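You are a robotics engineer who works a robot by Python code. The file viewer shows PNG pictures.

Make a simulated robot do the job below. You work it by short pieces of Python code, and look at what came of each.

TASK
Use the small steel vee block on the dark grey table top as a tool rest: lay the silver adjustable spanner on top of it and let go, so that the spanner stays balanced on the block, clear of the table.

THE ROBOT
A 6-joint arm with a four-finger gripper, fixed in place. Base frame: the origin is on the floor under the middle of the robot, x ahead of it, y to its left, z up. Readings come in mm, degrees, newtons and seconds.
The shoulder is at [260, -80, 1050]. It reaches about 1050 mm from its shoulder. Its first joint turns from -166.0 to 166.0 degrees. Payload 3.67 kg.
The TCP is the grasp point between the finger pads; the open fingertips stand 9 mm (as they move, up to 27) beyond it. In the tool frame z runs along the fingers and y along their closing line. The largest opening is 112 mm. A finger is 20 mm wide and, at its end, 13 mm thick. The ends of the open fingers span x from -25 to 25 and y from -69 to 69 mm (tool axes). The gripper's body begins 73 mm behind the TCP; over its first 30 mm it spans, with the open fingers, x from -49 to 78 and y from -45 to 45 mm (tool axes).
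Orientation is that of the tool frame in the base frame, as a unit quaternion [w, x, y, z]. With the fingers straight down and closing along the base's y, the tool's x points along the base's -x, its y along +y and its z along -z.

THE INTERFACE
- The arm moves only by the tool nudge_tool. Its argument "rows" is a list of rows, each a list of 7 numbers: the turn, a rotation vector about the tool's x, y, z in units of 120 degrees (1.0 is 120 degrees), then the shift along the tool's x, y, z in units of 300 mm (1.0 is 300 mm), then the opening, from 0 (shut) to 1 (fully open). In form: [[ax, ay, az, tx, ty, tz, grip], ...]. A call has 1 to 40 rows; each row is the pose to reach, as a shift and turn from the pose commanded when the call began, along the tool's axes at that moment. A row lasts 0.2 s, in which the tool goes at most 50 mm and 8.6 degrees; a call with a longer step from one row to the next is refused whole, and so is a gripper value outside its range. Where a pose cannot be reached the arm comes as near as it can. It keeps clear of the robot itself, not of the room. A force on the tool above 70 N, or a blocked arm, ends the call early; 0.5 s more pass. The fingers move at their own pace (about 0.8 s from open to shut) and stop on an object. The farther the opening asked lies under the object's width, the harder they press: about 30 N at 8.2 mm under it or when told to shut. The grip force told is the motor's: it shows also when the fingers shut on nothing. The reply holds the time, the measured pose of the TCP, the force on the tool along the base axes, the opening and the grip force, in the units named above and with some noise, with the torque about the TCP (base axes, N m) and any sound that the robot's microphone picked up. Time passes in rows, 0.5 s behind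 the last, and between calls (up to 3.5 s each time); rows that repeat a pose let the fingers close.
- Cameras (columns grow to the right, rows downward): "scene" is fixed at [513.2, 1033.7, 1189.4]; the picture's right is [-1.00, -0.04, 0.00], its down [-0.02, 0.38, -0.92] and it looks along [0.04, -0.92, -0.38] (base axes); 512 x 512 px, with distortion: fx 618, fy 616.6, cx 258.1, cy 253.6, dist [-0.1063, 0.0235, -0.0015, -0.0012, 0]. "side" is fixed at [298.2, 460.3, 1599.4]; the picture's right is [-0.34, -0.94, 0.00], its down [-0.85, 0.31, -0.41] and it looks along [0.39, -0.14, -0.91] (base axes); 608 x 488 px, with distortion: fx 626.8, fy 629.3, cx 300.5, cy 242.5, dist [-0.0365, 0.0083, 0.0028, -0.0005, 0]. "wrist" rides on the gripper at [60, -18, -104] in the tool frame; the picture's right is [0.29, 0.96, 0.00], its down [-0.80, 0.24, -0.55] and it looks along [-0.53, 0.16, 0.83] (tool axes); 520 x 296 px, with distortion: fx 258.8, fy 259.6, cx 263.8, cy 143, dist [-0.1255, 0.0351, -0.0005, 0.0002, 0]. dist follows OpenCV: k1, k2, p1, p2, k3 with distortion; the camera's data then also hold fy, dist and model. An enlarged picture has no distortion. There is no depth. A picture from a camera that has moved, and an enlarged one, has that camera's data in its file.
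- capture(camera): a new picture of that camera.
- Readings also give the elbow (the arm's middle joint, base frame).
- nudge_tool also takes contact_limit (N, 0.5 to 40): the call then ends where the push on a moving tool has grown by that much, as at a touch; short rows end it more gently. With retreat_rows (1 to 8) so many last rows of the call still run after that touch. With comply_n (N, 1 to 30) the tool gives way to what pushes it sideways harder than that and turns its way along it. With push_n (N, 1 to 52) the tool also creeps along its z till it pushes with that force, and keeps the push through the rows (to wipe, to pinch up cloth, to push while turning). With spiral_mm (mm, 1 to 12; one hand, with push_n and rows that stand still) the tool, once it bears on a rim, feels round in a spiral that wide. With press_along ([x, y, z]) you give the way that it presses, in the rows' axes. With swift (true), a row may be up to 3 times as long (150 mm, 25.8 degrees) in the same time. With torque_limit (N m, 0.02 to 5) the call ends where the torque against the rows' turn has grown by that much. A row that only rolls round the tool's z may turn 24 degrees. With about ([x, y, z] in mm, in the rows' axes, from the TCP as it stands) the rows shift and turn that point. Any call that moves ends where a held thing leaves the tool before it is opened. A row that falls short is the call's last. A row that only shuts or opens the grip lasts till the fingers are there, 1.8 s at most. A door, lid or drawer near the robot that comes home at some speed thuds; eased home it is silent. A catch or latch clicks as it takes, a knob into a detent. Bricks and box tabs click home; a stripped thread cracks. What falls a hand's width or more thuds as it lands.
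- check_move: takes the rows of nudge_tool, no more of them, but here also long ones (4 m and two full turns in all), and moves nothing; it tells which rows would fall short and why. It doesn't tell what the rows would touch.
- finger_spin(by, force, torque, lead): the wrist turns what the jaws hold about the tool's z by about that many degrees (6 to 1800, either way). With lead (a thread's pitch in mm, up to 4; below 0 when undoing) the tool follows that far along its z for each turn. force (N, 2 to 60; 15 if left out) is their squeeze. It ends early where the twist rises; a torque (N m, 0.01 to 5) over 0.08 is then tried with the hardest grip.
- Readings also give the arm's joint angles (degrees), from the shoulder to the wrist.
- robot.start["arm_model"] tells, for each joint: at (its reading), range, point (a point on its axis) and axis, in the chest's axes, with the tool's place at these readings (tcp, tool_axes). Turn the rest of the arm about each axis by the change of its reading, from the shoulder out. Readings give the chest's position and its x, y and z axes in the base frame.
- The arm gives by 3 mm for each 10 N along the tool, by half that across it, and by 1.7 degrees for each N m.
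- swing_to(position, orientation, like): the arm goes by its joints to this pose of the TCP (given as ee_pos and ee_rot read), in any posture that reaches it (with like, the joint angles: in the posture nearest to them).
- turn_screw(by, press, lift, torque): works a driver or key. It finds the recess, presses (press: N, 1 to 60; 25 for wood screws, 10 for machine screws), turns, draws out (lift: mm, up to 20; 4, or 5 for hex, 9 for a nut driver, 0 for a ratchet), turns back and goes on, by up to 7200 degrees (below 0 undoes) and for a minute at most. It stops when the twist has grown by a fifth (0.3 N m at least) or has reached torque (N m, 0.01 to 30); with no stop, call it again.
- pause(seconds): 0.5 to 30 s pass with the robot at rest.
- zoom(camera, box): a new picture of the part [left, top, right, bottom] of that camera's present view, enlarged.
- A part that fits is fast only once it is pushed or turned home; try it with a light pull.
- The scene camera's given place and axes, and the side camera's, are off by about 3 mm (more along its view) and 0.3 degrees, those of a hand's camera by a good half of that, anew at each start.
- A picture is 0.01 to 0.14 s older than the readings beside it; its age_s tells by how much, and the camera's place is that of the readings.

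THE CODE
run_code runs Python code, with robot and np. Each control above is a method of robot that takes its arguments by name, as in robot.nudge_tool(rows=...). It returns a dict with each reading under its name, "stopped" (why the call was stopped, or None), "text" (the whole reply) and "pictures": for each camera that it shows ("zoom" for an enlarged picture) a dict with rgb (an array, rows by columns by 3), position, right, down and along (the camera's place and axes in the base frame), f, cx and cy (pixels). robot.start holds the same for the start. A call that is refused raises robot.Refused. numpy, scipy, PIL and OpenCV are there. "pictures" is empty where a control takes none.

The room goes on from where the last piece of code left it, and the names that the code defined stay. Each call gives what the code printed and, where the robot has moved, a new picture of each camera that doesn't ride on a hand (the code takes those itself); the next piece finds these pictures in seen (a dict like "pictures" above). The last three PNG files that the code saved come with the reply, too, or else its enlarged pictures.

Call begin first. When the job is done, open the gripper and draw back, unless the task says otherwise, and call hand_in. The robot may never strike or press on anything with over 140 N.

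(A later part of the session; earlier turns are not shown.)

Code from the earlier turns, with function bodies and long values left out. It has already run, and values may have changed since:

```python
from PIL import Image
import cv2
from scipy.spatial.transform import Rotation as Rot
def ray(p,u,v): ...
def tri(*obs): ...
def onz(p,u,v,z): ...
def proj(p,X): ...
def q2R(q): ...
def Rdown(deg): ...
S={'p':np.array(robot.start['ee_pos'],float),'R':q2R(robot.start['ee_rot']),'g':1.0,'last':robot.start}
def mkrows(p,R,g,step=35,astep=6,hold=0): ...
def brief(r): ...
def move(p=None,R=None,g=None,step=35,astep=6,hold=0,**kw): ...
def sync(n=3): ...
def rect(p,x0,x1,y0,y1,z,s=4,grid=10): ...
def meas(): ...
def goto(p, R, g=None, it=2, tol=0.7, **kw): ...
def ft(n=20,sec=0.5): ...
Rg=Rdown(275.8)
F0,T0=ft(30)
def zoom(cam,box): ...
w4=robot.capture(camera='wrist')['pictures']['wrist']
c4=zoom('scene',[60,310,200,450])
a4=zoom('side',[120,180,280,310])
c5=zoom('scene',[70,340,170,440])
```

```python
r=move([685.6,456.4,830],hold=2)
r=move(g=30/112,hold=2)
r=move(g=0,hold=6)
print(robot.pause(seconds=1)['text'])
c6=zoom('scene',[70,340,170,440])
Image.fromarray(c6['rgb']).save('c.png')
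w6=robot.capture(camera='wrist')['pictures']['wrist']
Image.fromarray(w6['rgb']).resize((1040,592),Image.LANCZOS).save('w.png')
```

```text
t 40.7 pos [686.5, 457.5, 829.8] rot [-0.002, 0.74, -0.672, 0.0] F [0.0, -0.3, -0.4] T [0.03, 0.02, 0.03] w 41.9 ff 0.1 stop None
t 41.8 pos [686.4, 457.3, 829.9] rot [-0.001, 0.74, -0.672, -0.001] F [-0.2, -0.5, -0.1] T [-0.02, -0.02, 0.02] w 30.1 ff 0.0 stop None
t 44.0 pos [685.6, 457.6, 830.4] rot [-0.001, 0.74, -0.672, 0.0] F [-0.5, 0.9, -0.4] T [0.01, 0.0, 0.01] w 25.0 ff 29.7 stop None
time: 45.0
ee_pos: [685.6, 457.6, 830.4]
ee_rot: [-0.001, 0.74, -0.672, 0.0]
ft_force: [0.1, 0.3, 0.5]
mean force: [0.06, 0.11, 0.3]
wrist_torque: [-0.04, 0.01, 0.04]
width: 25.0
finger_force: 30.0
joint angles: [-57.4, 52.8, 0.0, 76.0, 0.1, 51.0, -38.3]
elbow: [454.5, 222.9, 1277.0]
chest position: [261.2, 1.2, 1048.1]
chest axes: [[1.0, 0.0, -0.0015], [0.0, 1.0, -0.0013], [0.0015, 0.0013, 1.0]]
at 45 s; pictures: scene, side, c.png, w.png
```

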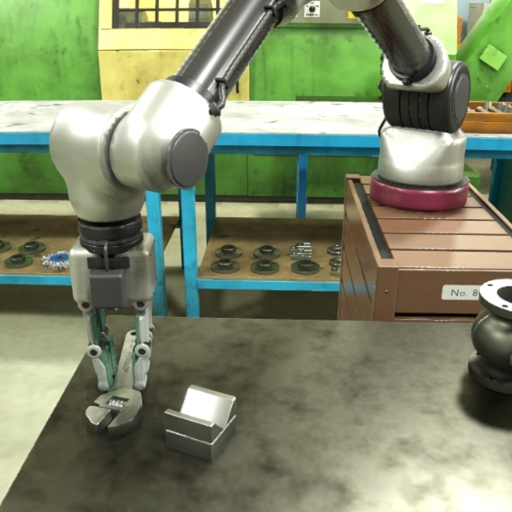

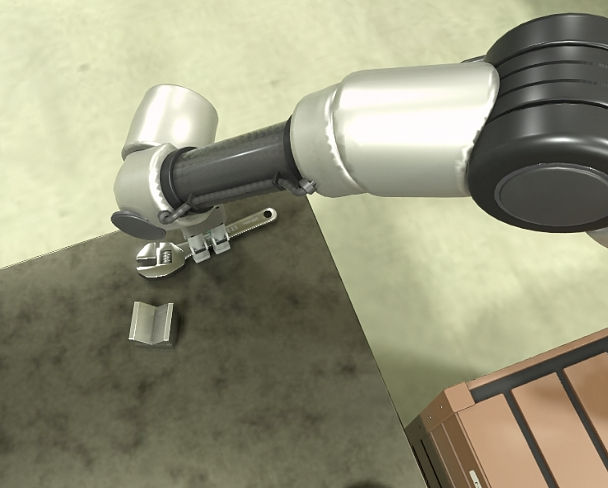

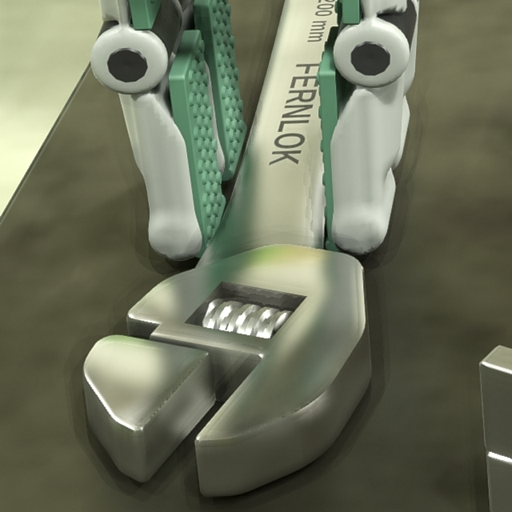

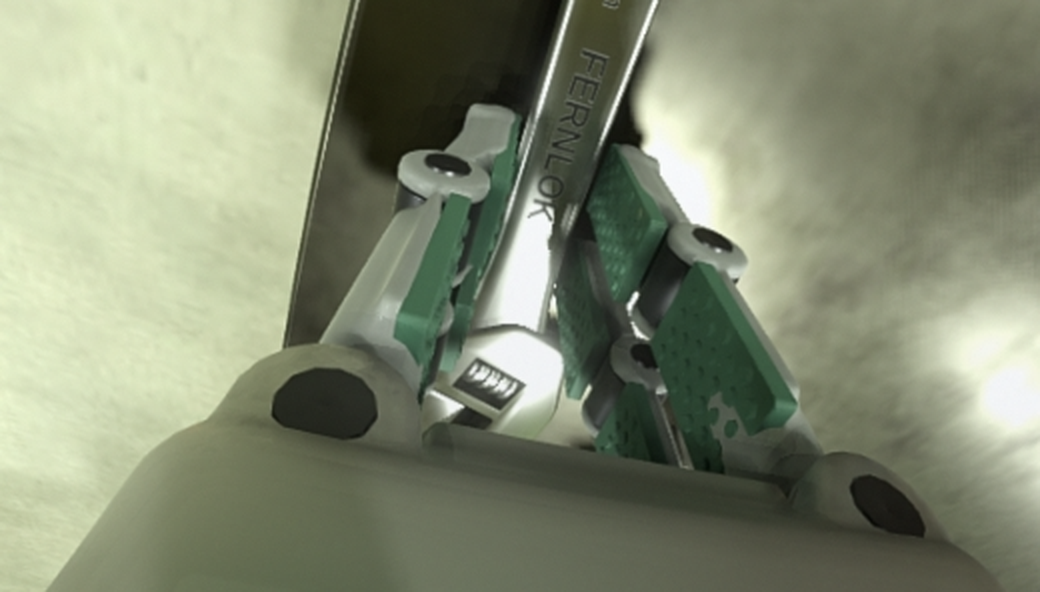

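```python
r=move([685.6,456.4,842],step=2,hold=2)
F1,T1=ft(10)
c7=zoom('scene',[70,325,180,435])
Image.fromarray(c7['rgb']).save('c.png')
w7=robot.capture(camera='wrist')['pictures']['wrist']
Image.fromarray(w7['rgb']).resize((1040,592),Image.LANCZOS).save('w.png')
```

```text
t 46.7 pos [686.8, 455.1, 843.7] rot [-0.001, 0.74, -0.672, 0.0] F [0.1, -0.4, -2.0] T [-0.03, 0.03, -0.01] w 25.0 ff 30.1 stop None
F [ 0.077 -0.052 -2.511] [0.2354 0.244  0.272 ] T [-0.046  0.02  -0.007] [0.012  0.0161 0.0179]
at 52 s; pictures: scene, side, c.png, w.png
```

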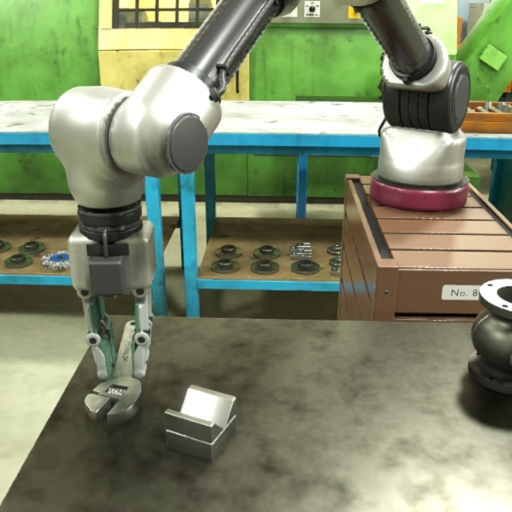

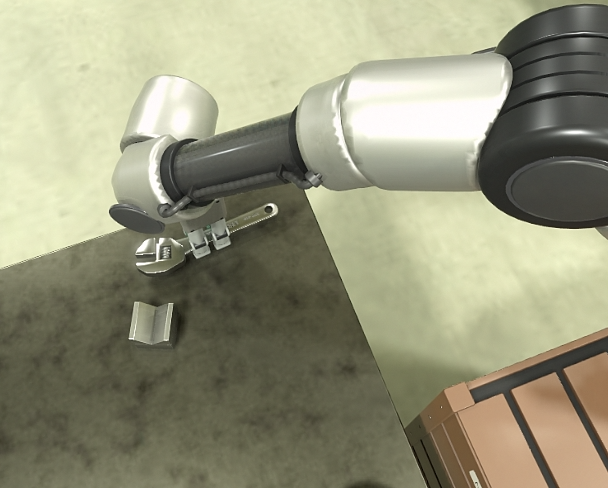

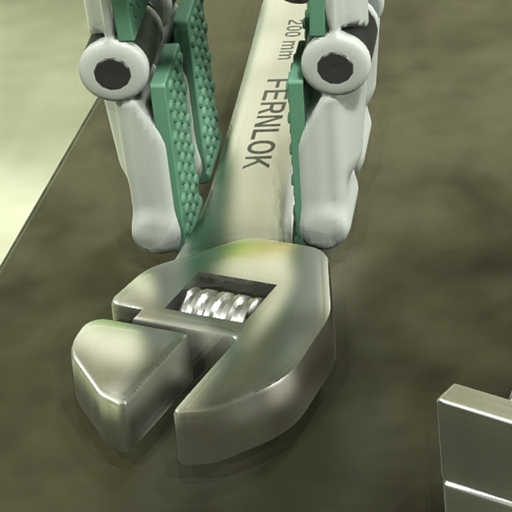

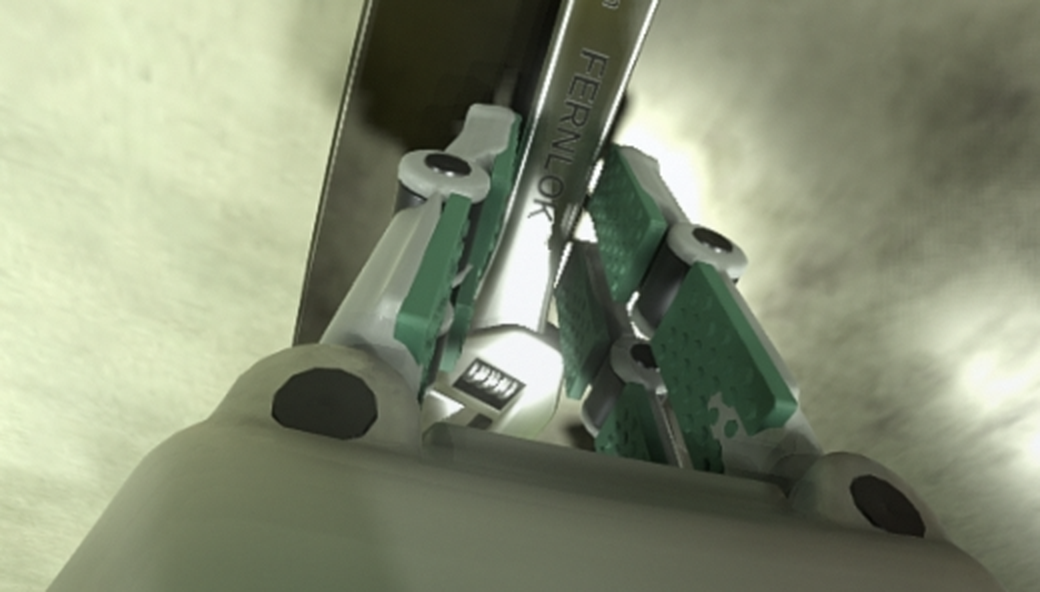

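```python
r=move([685.6,456.4,905],step=8,hold=2)
F1,T1=ft(90)
W=-F1[2]
for T00 in (T0,np.zeros(3)):
    T=T1-T00
    print('W',W,'com dx,dy',T[1]/W*1000,-T[0]/W*1000)
w8=robot.capture(camera='wrist')['pictures']['wrist']
Image.fromarray(w8['rgb']).resize((1040,592),Image.LANCZOS).save('w.png')
print(S['last']['ee_pos'])
```

```text
t 53.9 pos [685.4, 456.8, 905.6] rot [0.0, 0.741, -0.671, 0.0] F [0.4, -0.7, -2.3] T [0.0, 0.02, -0.01] w 25.0 ff 29.9 stop None
F [ 0.0222  0.017  -2.6613] [0.2222 0.1994 0.2009] T [-0.0409  0.0004  0.0001] [0.0207 0.0188 0.0176]
W 2.6613333333333333 com dx,dy 2.171008684034736 16.74181696726786
W 2.6613333333333333 com dx,dy 0.16700066800267196 15.364061456245816
[685.4, 456.8, 905.6]
at 100 s; pictures: scene, side, w.png
```

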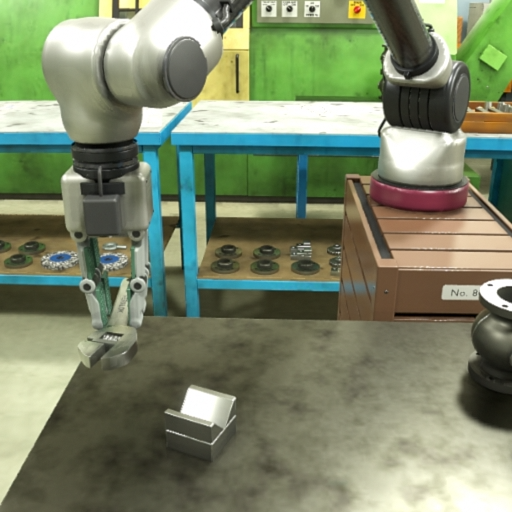

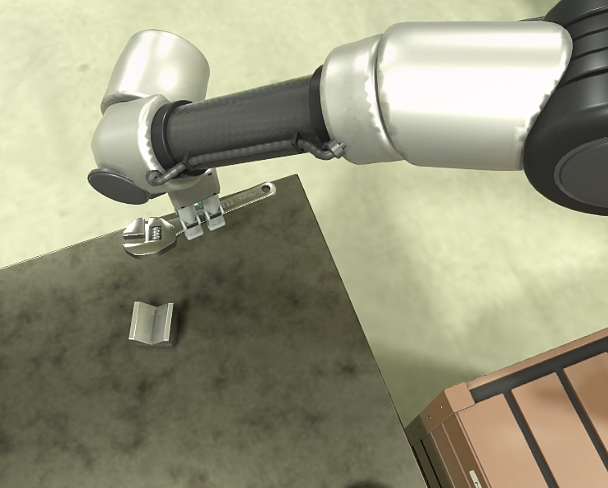

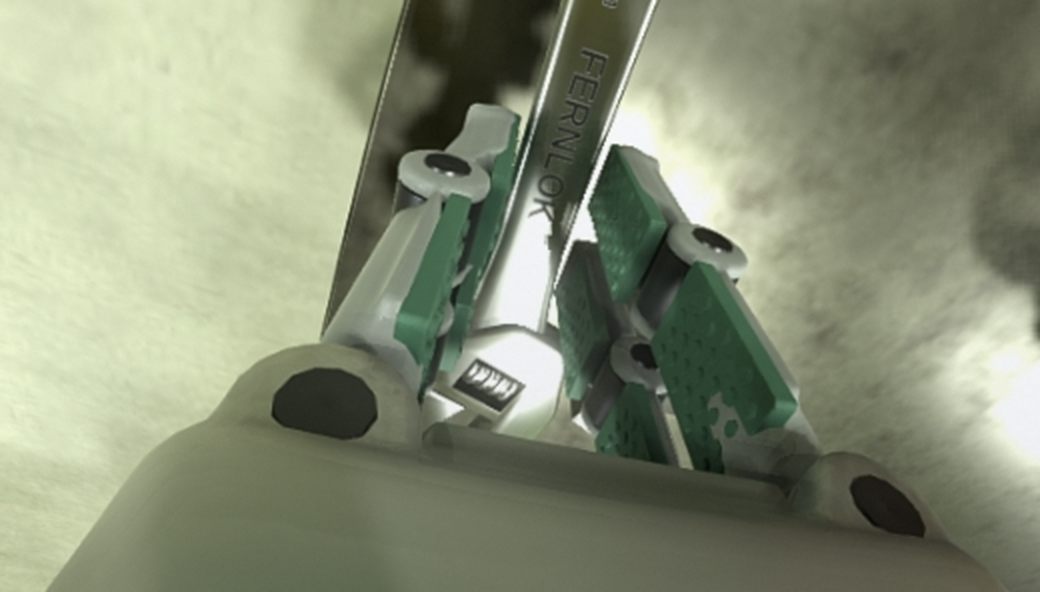

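```python
r=move([660,480,925],Rdown(190),step=8,astep=4,hold=2)
sc=robot.capture(camera='scene')['pictures']['scene']
uv=proj(sc,[[660,480,900]])[0];print(uv)
u,v=uv
c9=zoom('scene',[int(u-125),int(v-125),int(u+125),int(v+125)])
c10=zoom('scene',[int(u-70),int(v-45),int(u+30),int(v+55)])
Image.fromarray(np.hstack([c9['rgb'],c10['rgb']])).resize((1536,768),Image.LANCZOS).save('c.png')
```

```text
t 104.7 pos [658.4, 480.0, 925.9] rot [0.001, -0.086, 0.996, 0.004] F [0.7, -0.1, -3.8] T [0.01, 0.01, 0.0] w 25.0 ff 29.8 stop None
[136. 307.]
at 105 s; pictures: scene, side, c.png
```

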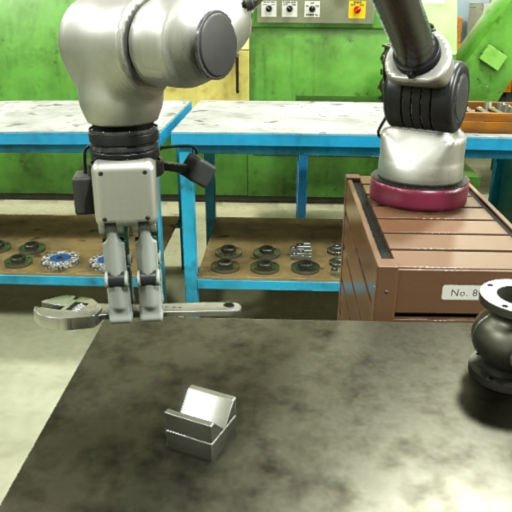

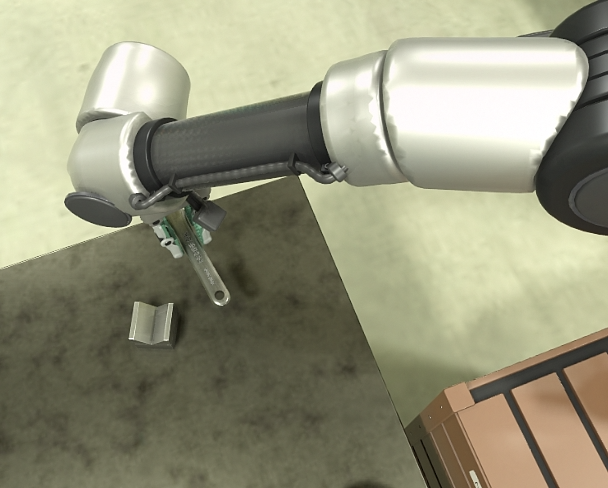

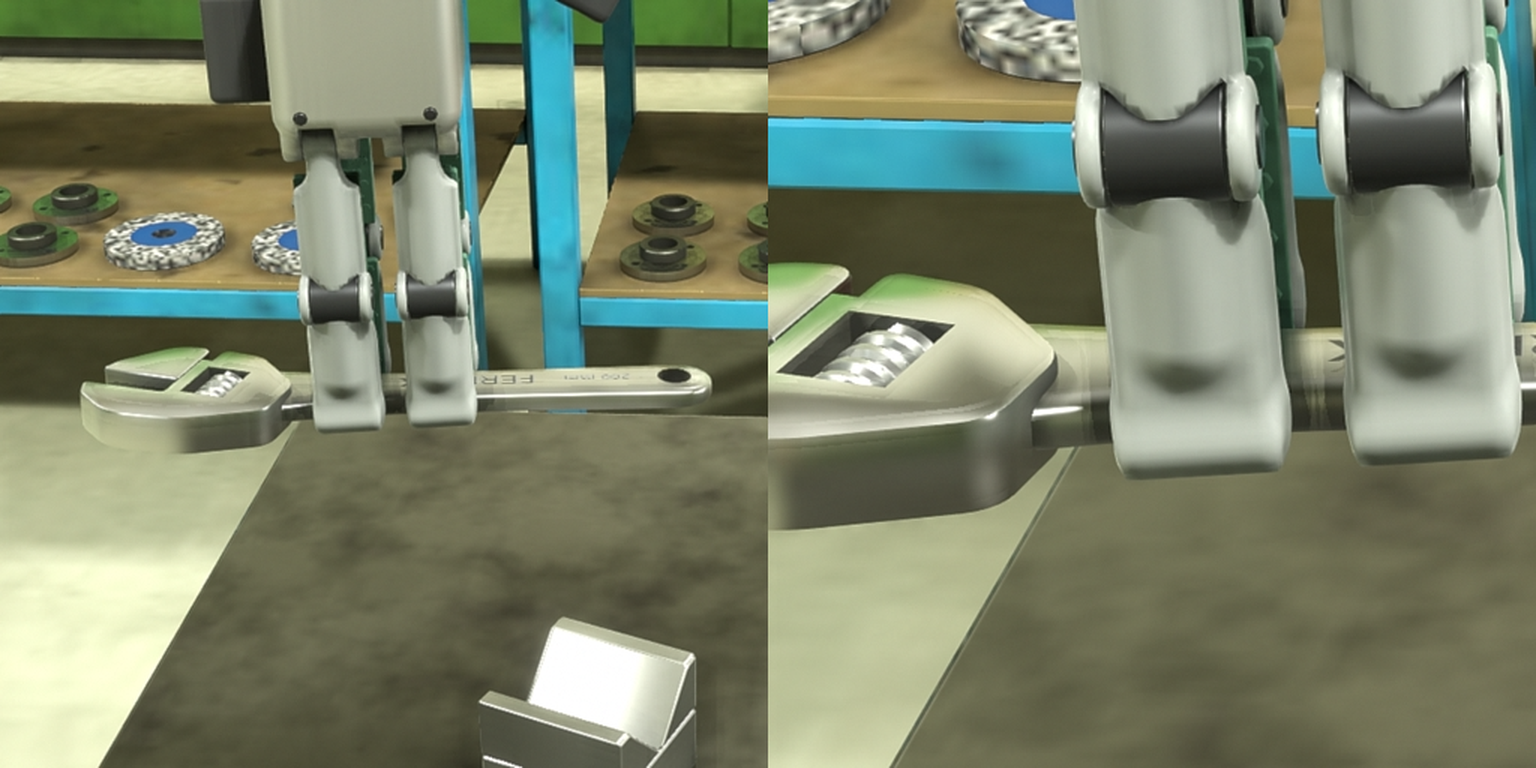

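```python
Bc=np.array([586.6,556.0,837.5]);ub=np.array([np.cos(np.radians(68)),np.sin(np.radians(68)),0]);vb=np.array([ub[1],-ub[0],0])
Rp=Rdown(248)@Rot.from_euler('y',-3,degrees=True).as_matrix()
Pp=Bc-23.4*ub
r=move([Pp[0],Pp[1],920],Rp,step=8,astep=4,hold=2)
r=move([Pp[0],Pp[1],886],Rp,step=4,hold=2,contact_limit=4)
print(Pp)
def look():
    global cc,aa,ww,wz
    cc=zoom('scene',[135,335,275,475]);aa=zoom('side',[70,245,270,405])
    ww=robot.capture(camera='wrist')['pictures']['wrist']
    Image.fromarray(cc['rgb']).resize((900,900),Image.LANCZOS).save('c.png')
    Image.fromarray(aa['rgb']).resize((1216,972),Image.LANCZOS).save('a.png')
    Image.fromarray(ww['rgb']).resize((1040,592),Image.LANCZOS).save('w.png')
look()
```

```text
t 108.2 pos [577.3, 535.3, 921.4] rot [0.025, -0.557, 0.83, 0.017] F [0.2, 0.4, -1.9] T [-0.01, 0.0, -0.05] w 25.0 ff 29.4 stop None
t 110.6 pos [577.5, 532.1, 886.4] rot [0.025, -0.557, 0.83, 0.017] F [-0.6, 0.1, -1.7] T [-0.08, 0.03, 0.01] w 25.0 ff 29.4 stop None
[577.8 534.3 837.5]
at 111 s; pictures: scene, side, c.png, a.png, w.png
```

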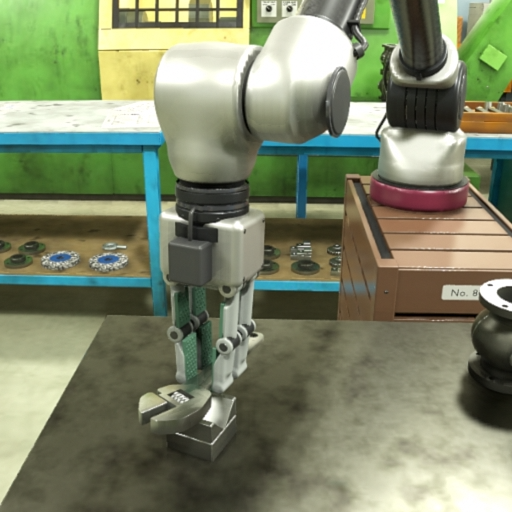

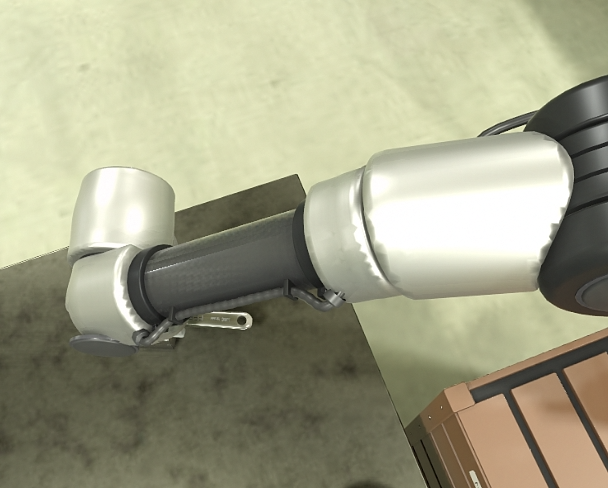

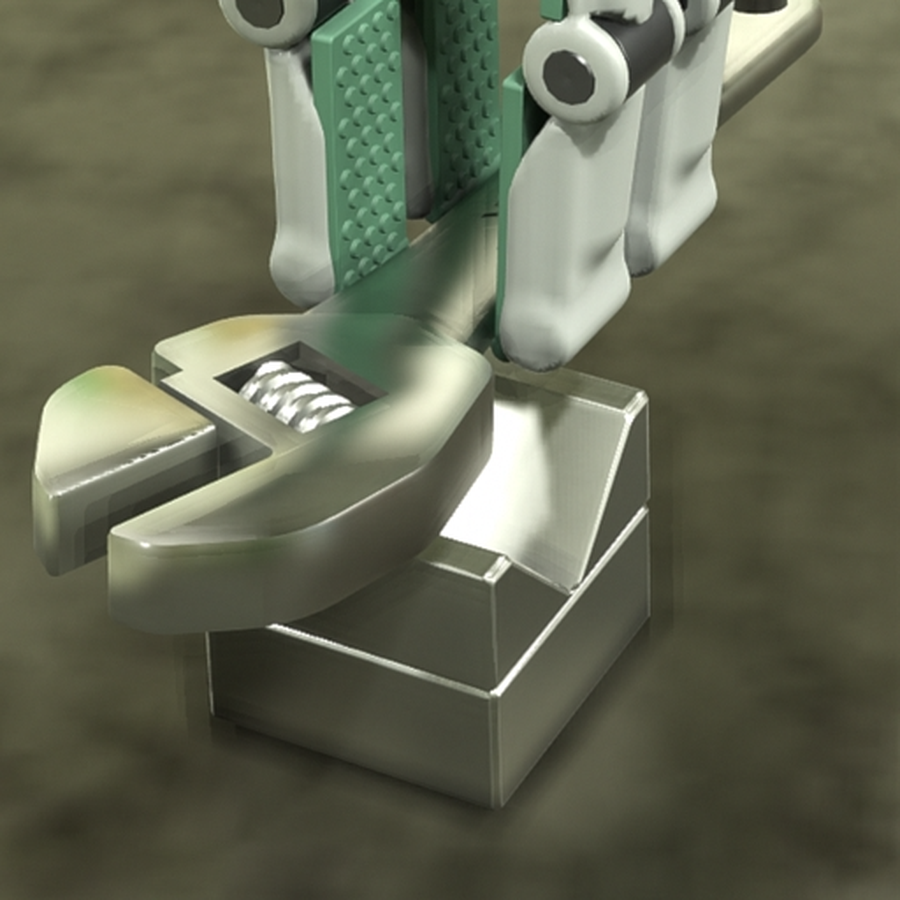

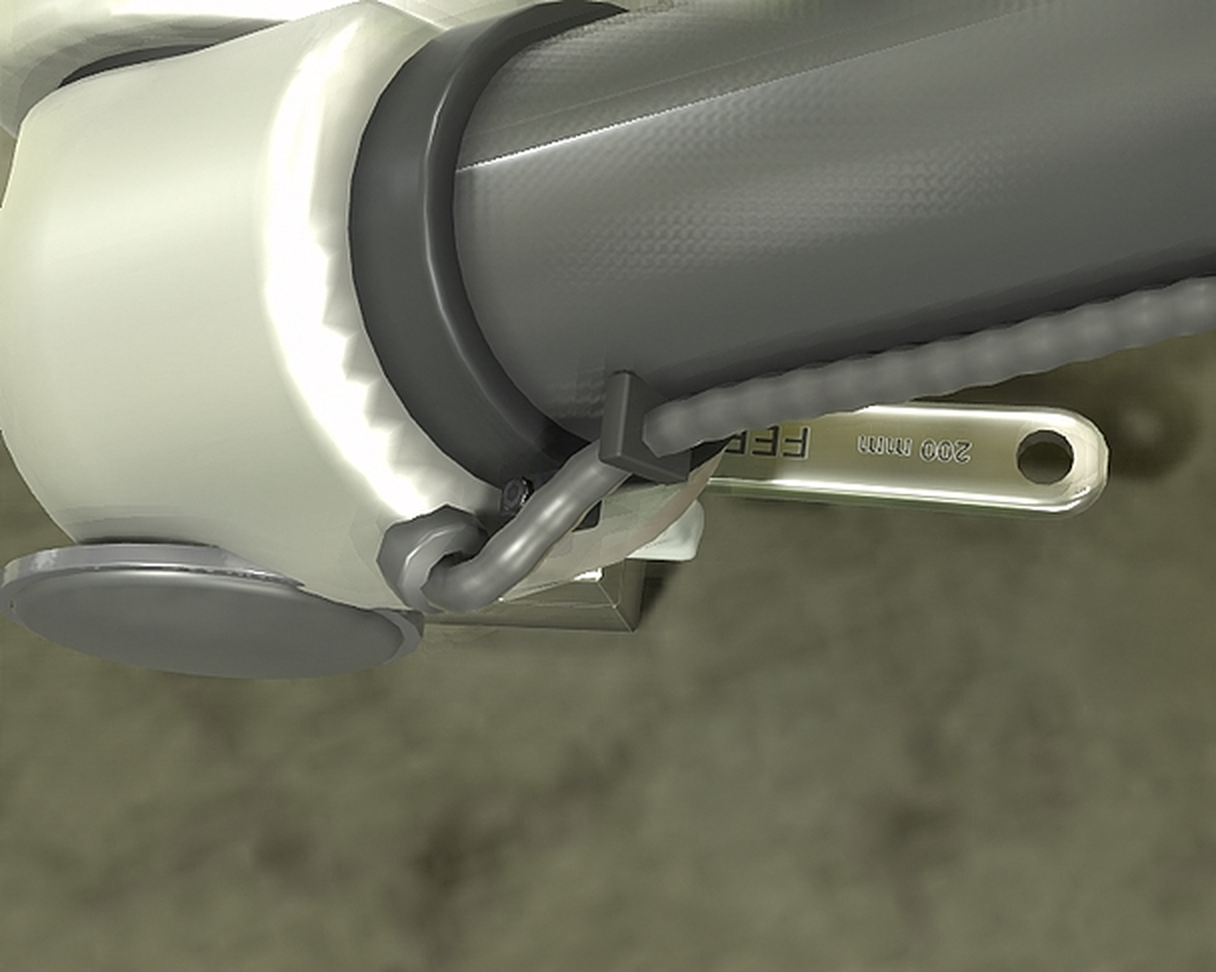

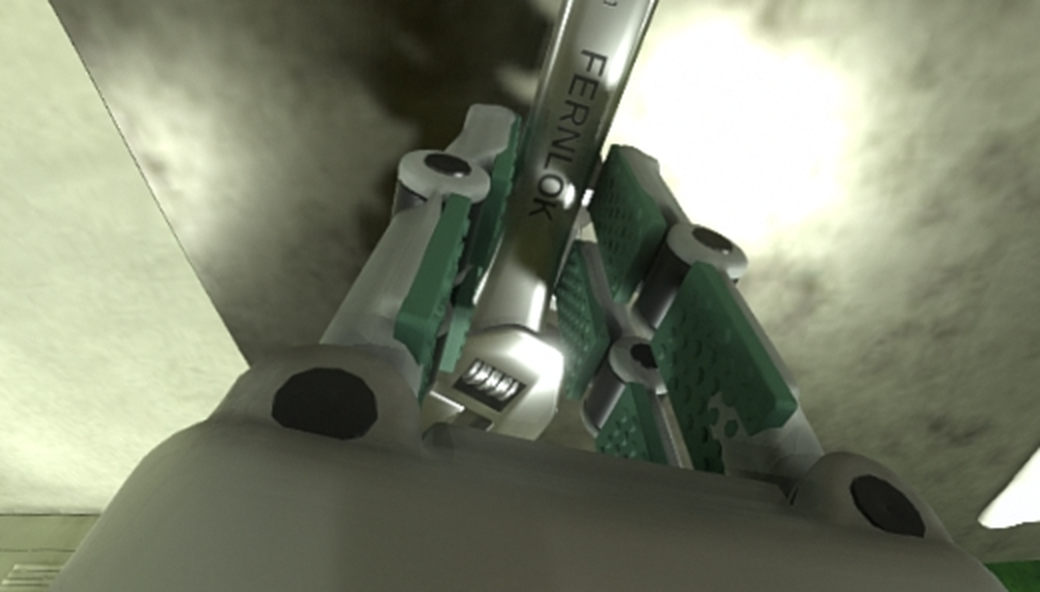

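```python
ch=zoom('scene',[215,300,300,385])
Image.fromarray(ch['rgb']).save('c.png')
def blk(X): d=np.array(X)-Bc; return np.array([d@ub,d@vb,d[2]])
for z in (846,849,852): print(z,blk(onz(aa,1045/2-.25,456/2-.25,z)))
k=512/900
for nm,(u,v) in {'win rear +x':(301,342),'win rear -x':(386,396),'win front +x':(215,377),'win front -x':(303,434)}.items():
    print(nm,[blk(onz(cc,u*k,v*k,z)) for z in (866,869)])
# the same window corners when it lay on the table
print([onz(c5,u,v,810.5) for u,v in [(212,283),(297,297),(176,325),(262,341)]])
```

```text
846 [-115.3    2.5    8.5]
849 [-115.6    1.6   11.5]
852 [-115.9    0.6   14.5]
win rear +x [array([21. ,  7.4, 28.5]), array([24.6,  5.1, 31.5])]
win rear -x [array([ 27.2, -10.1,  28.5]), array([ 30.8, -12.3,  31.5])]
win front +x [array([33.3, 14.2, 28.5]), array([36.8, 11.7, 31.5])]
win front -x [array([39.6, -4. , 28.5]), array([43.1, -6.3, 31.5])]
[array([687.4, 509.8, 810.5]), array([668.5, 513.9, 810.5]), array([690.9, 524.3, 810.5]), array([672.1, 528.9, 810.5])]
at 111 s; pictures: c.png
```

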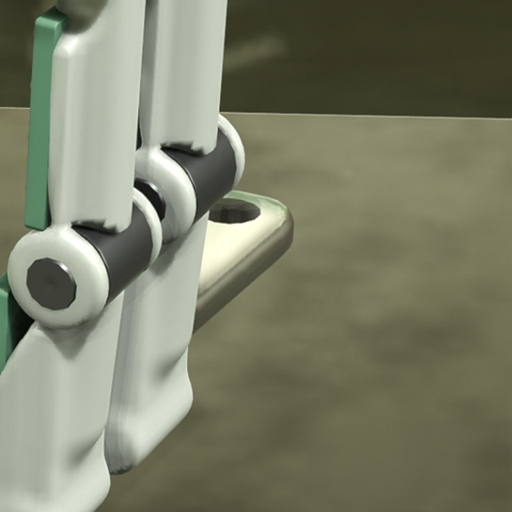

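```python
print(tri((aa,1045/2-.25,456/2-.25),(ch,234,210)),blk(tri((aa,1045/2-.25,456/2-.25),(ch,234,210))[0]))
P2=Pp+1.0*ub
r=move([P2[0],P2[1],877],Rp,step=2,hold=1,contact_limit=2.5)
for i in range(14):
    p=S['p'].copy();p[2]-=0.8
    robot.nudge_tool(rows=mkrows(p,S['R'],0,hold=1));S['p']=p
    r=robot.pause(seconds=1.0)
    print(S['p'],r['ee_pos'],r['mean force'],r['wrist_torque'],r['width'])
    if r['mean force'][2]>-1.2: break
look()
```

```text
(array([542.4, 448.4, 852.5]), [1.2, 1.2]) [-116.3   -0.7   15. ]
t 112.1 pos [577.9, 535.5, 877.7] rot [0.025, -0.557, 0.83, 0.017] F [0.9, -0.1, -2.9] T [-0.03, 0.0, 0.01] w 25.0 ff 29.6 stop None
[578.2 535.2 876.2] [579.1, 535.0, 877.0] [0.0, -0.01, -2.92] [-0.06, -0.02, -0.02] 25.0
[578.2 535.2 875.4] [577.4, 534.4, 875.8] [-0.06, 0.32, -2.46] [-0.07, 0.01, 0.04] 25.0
[578.2 535.2 874.6] [578.0, 536.0, 875.5] [-0.06, 0.08, -2.81] [-0.04, 0.02, 0.0] 25.0
[578.2 535.2 873.8] [579.0, 535.5, 875.5] [0.14, -0.1, -2.54] [-0.04, 0.0, 0.0] 25.0
[578.2 535.2 873. ] [577.2, 536.8, 873.3] [0.12, 0.18, -2.79] [-0.05, 0.01, -0.03] 25.0
[578.2 535.2 872.2] [578.2, 535.9, 873.2] [-0.29, -0.14, -2.85] [-0.03, 0.0, -0.01] 25.0
[578.2 535.2 871.4] [578.7, 536.8, 874.2] [0.14, 0.02, -2.65] [0.0, 0.01, -0.02] 25.0
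[578.2 535.2 870.6] [578.9, 535.8, 872.5] [0.12, -0.13, -2.89] [-0.06, 0.02, -0.01] 25.0
[578.2 535.2 869.8] [578.9, 535.8, 872.5] [-0.17, -0.01, -2.66] [-0.03, 0.01, 0.03] 25.0
[578.2 535.2 869. ] [578.5, 535.3, 870.4] [0.23, 0.55, 0.49] [-0.05, 0.03, 0.0] 25.0
at 127 s; pictures: scene, side, c.png, a.png, w.png
```

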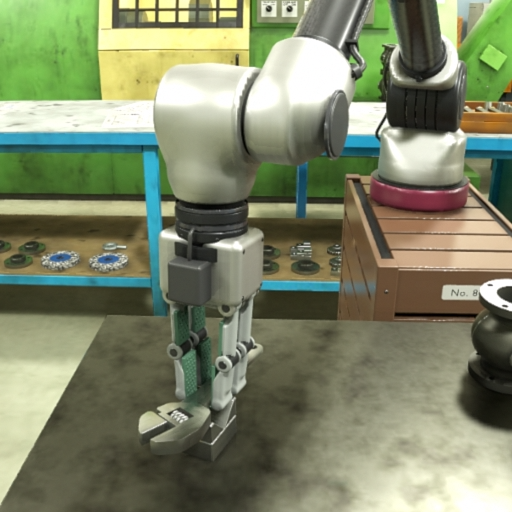

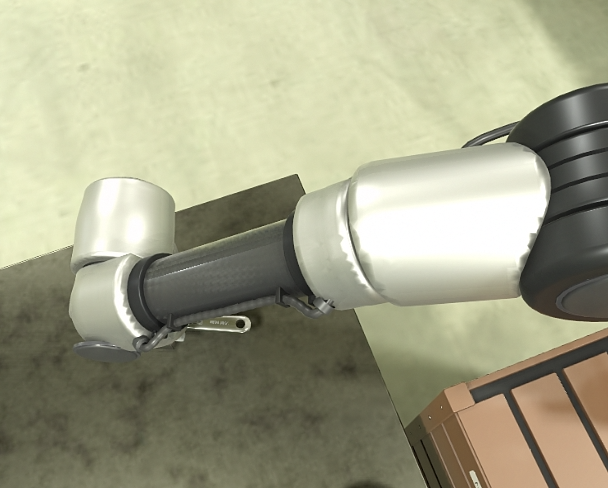

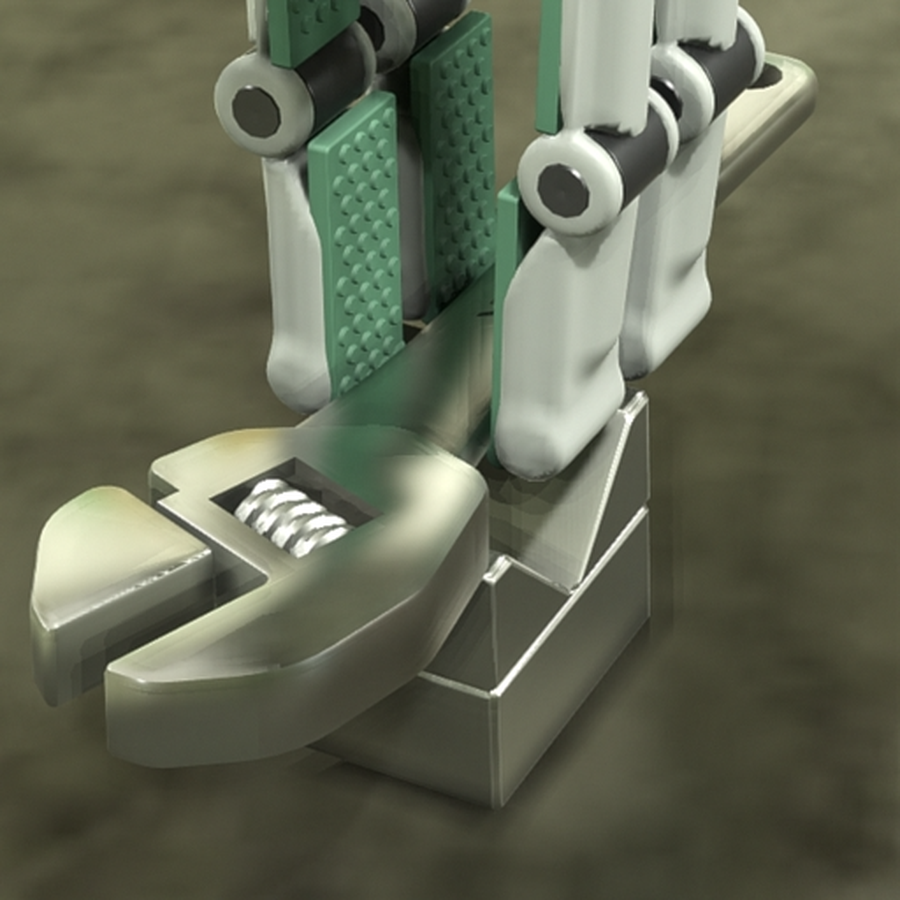

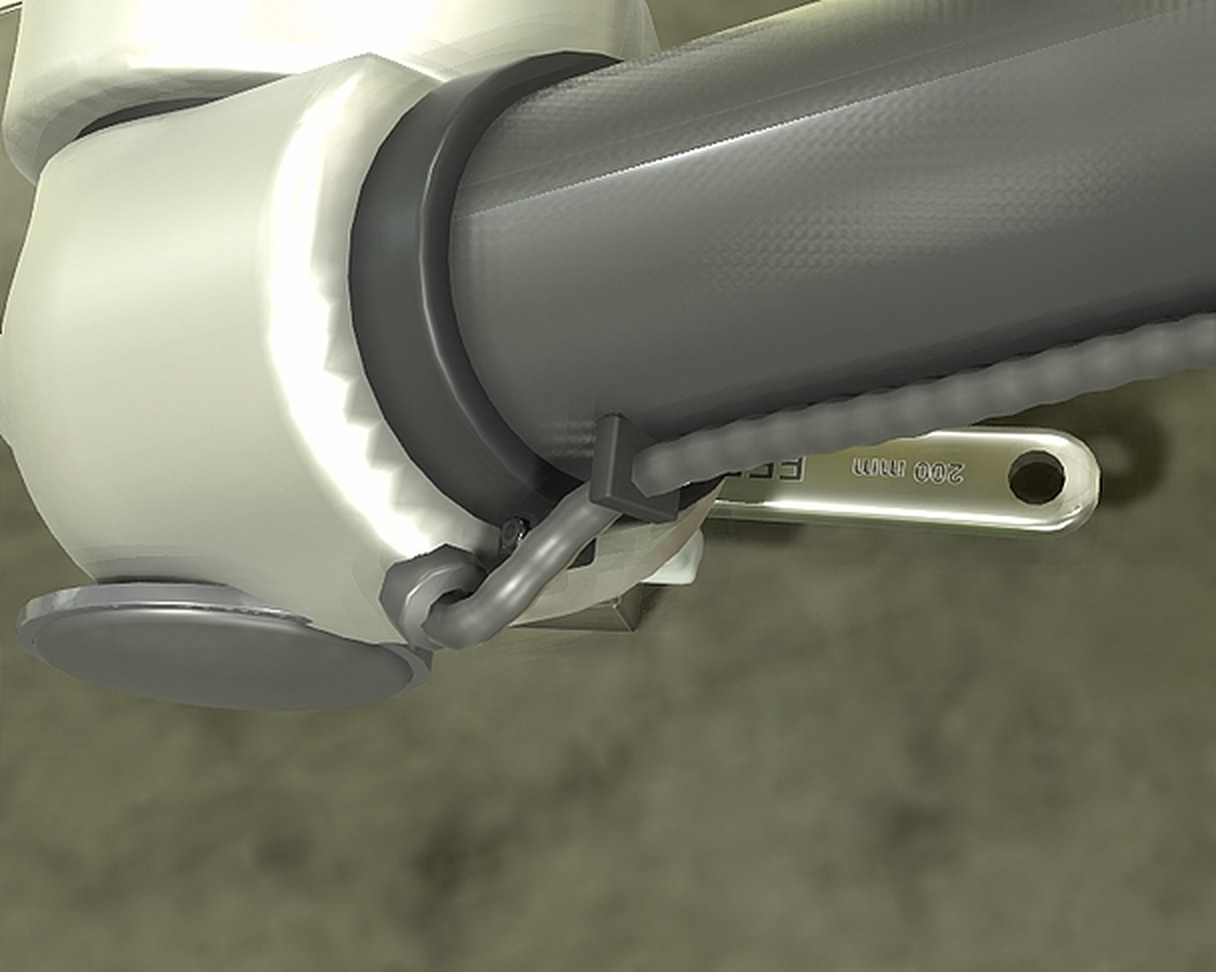

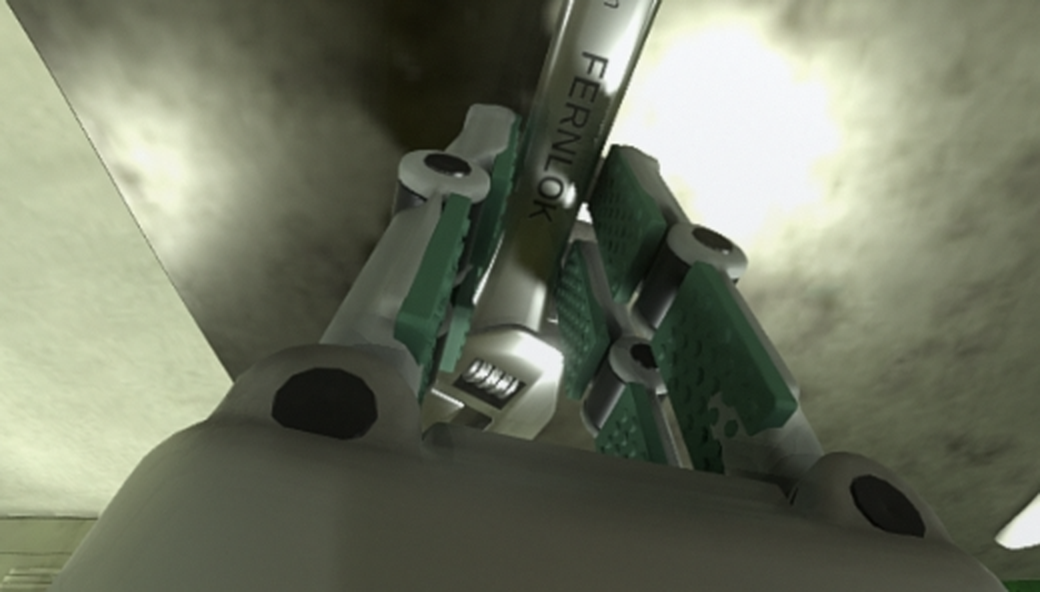

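```python
ft(8)
rows=[[0,0,0,0,0,0,w/112] for w in (18,21,24,27,30,33,36,36,36)]
r=robot.nudge_tool(rows=rows);S['g']=36/112;print(r['text'])
robot.pause(seconds=2)
ft(6)
look()
```

```text
F [0.1188 0.3588 0.1588] [0.1723 0.1666 0.2247] T [-0.0175  0.0012  0.0075] [0.0171 0.0257 0.0179]
time: 133.6
ee_pos: [577.5, 535.8, 870.9]
ee_rot: [0.022, -0.557, 0.83, 0.016]
ft_force: [0.6, 0.7, -0.1]
mean force: [0.08, 0.11, 0.18]
wrist_torque: [0.02, -0.03, 0.02]
width: 35.8
finger_force: 0.1
joint angles: [-68.5, 49.2, 0.0, 76.8, 0.1, 50.7, 0.6]
elbow: [386.2, 243.4, 1296.4]
joints allow a turn about the tool's z of: [170.0, -170.0]
chest position: [261.0, 1.4, 1048.2]
chest axes: [[1.0, 0.0, -0.0014], [0.0, 1.0, -0.0014], [0.0014, 0.0014, 1.0]]
F [ 0.1017 -0.0483 -0.065 ] [0.1608 0.1672 0.158 ] T [-0.0033 -0.0033 -0.    ] [0.0189 0.017  0.0183]
at 139 s; pictures: scene, side, c.png, a.png, w.png
```

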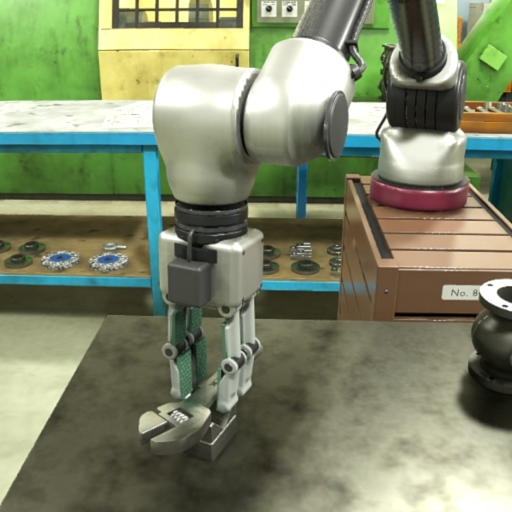

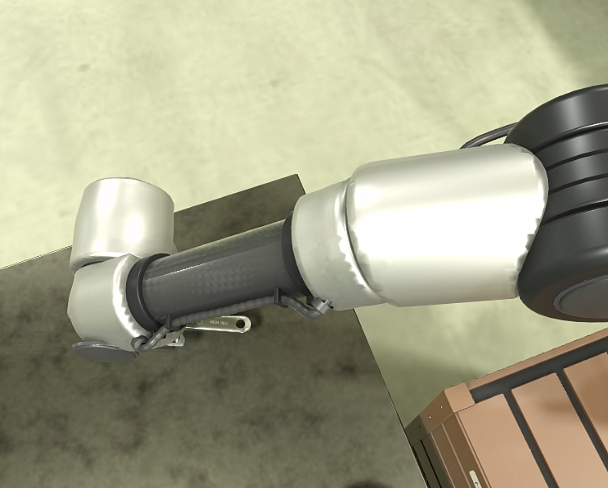

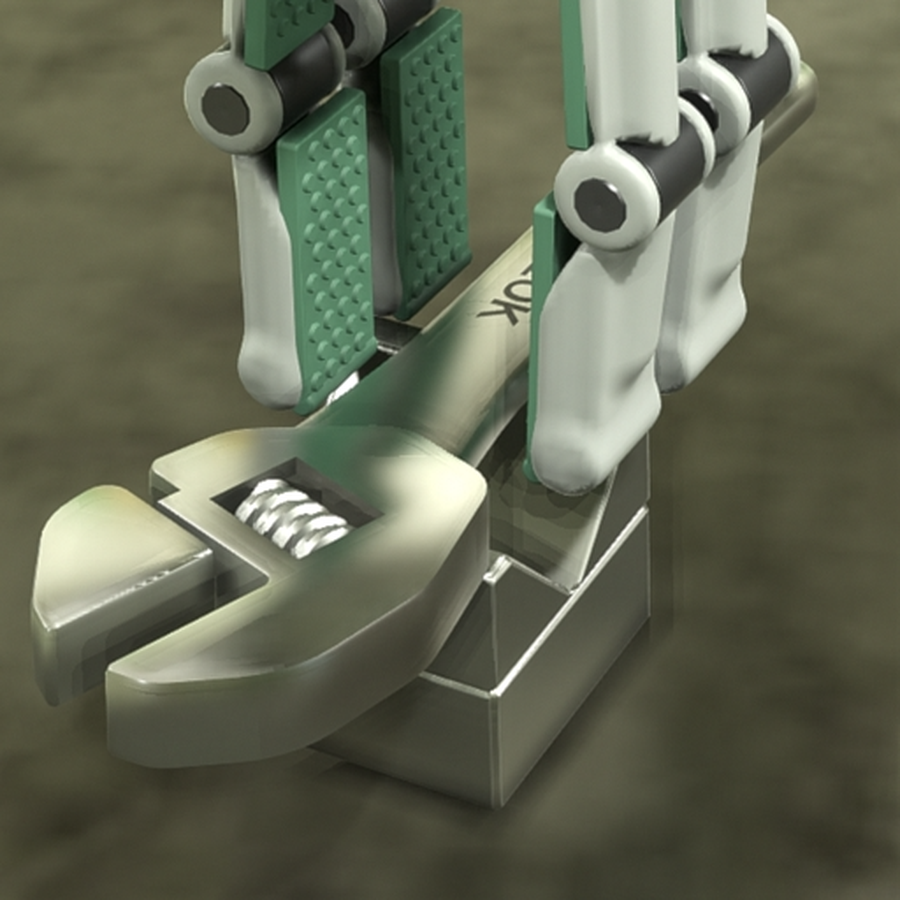

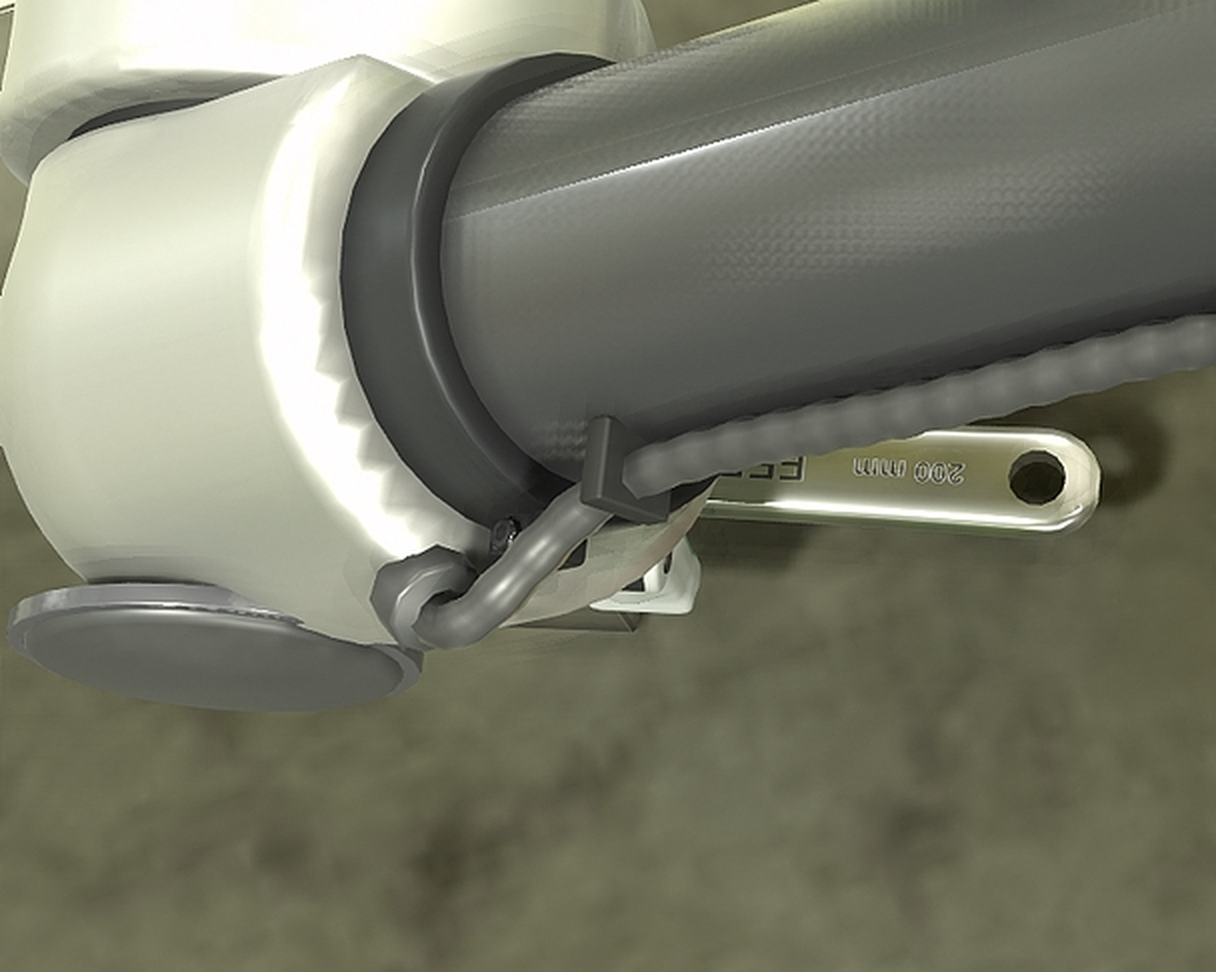

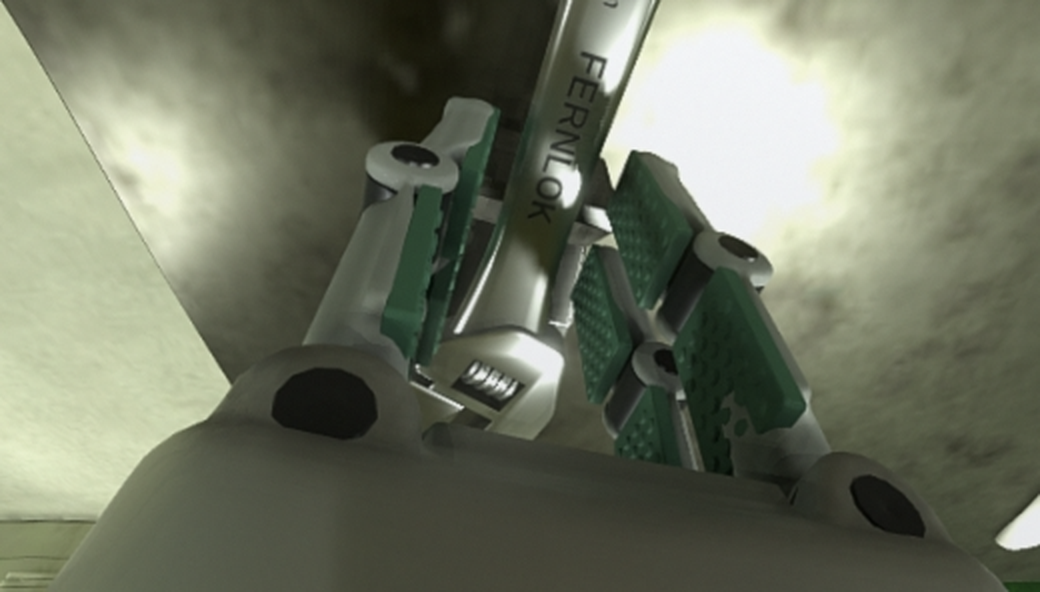

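```python
r=move(g=60/112,hold=3)
p=S['p'].copy();p[2]+=30
r=move(p,step=4,hold=1)
p[2]=990
r=move(p,g=1.0,step=20,hold=1)
r=move([520,300,1040],Rdown(248),step=25,hold=2)
cA=zoom('scene',[125,320,285,480]);aA=zoom('side',[80,250,270,400])
robot.pause(seconds=15)
cB=zoom('scene',[125,320,285,480]);aB=zoom('side',[80,250,270,400])
Image.fromarray(np.hstack([cA['rgb'],cB['rgb']])).save('c.png')
Image.fromarray(np.hstack([aA['rgb'],aB['rgb']])).save('a.png')
g=lambda p:cv2.cvtColor(p['rgb'],cv2.COLOR_RGB2GRAY).astype(np.float32)
print('shift px',cv2.phaseCorrelate(g(aA),g(aB)),cv2.phaseCorrelate(g(cA),g(cB)))
Image.fromarray(rect(aB,520,660,420,650,847,s=4)).save('r.png')
```

```text
t 140.1 pos [577.9, 535.7, 871.0] rot [0.021, -0.557, 0.83, 0.017] F [-0.2, 0.4, -0.4] T [-0.02, -0.01, -0.03] w 59.5 ff 0.1 stop None
t 142.0 pos [579.1, 535.6, 900.2] rot [0.021, -0.557, 0.83, 0.017] F [-0.3, 0.8, 0.0] T [0.03, -0.03, 0.0] w 59.5 ff 0.1 stop None
t 143.5 pos [579.8, 534.0, 992.0] rot [0.022, -0.557, 0.83, 0.017] F [-0.1, 0.7, 0.0] T [0.01, 0.0, 0.02] w 111.8 ff 0.0 stop None
t 146.0 pos [518.3, 300.3, 1038.7] rot [0.005, -0.559, 0.829, 0.003] F [0.3, -0.7, -0.2] T [-0.01, -0.03, 0.02] w 111.8 ff 0.1 stop None
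shift px ((0.49441641621007193, -0.0019955026641298446), 0.9892163579493393) ((-0.005751511749394922, -0.0008108317169899237), 0.9621166921278927)
at 161 s; pictures: scene, side, c.png, a.png, r.png
```

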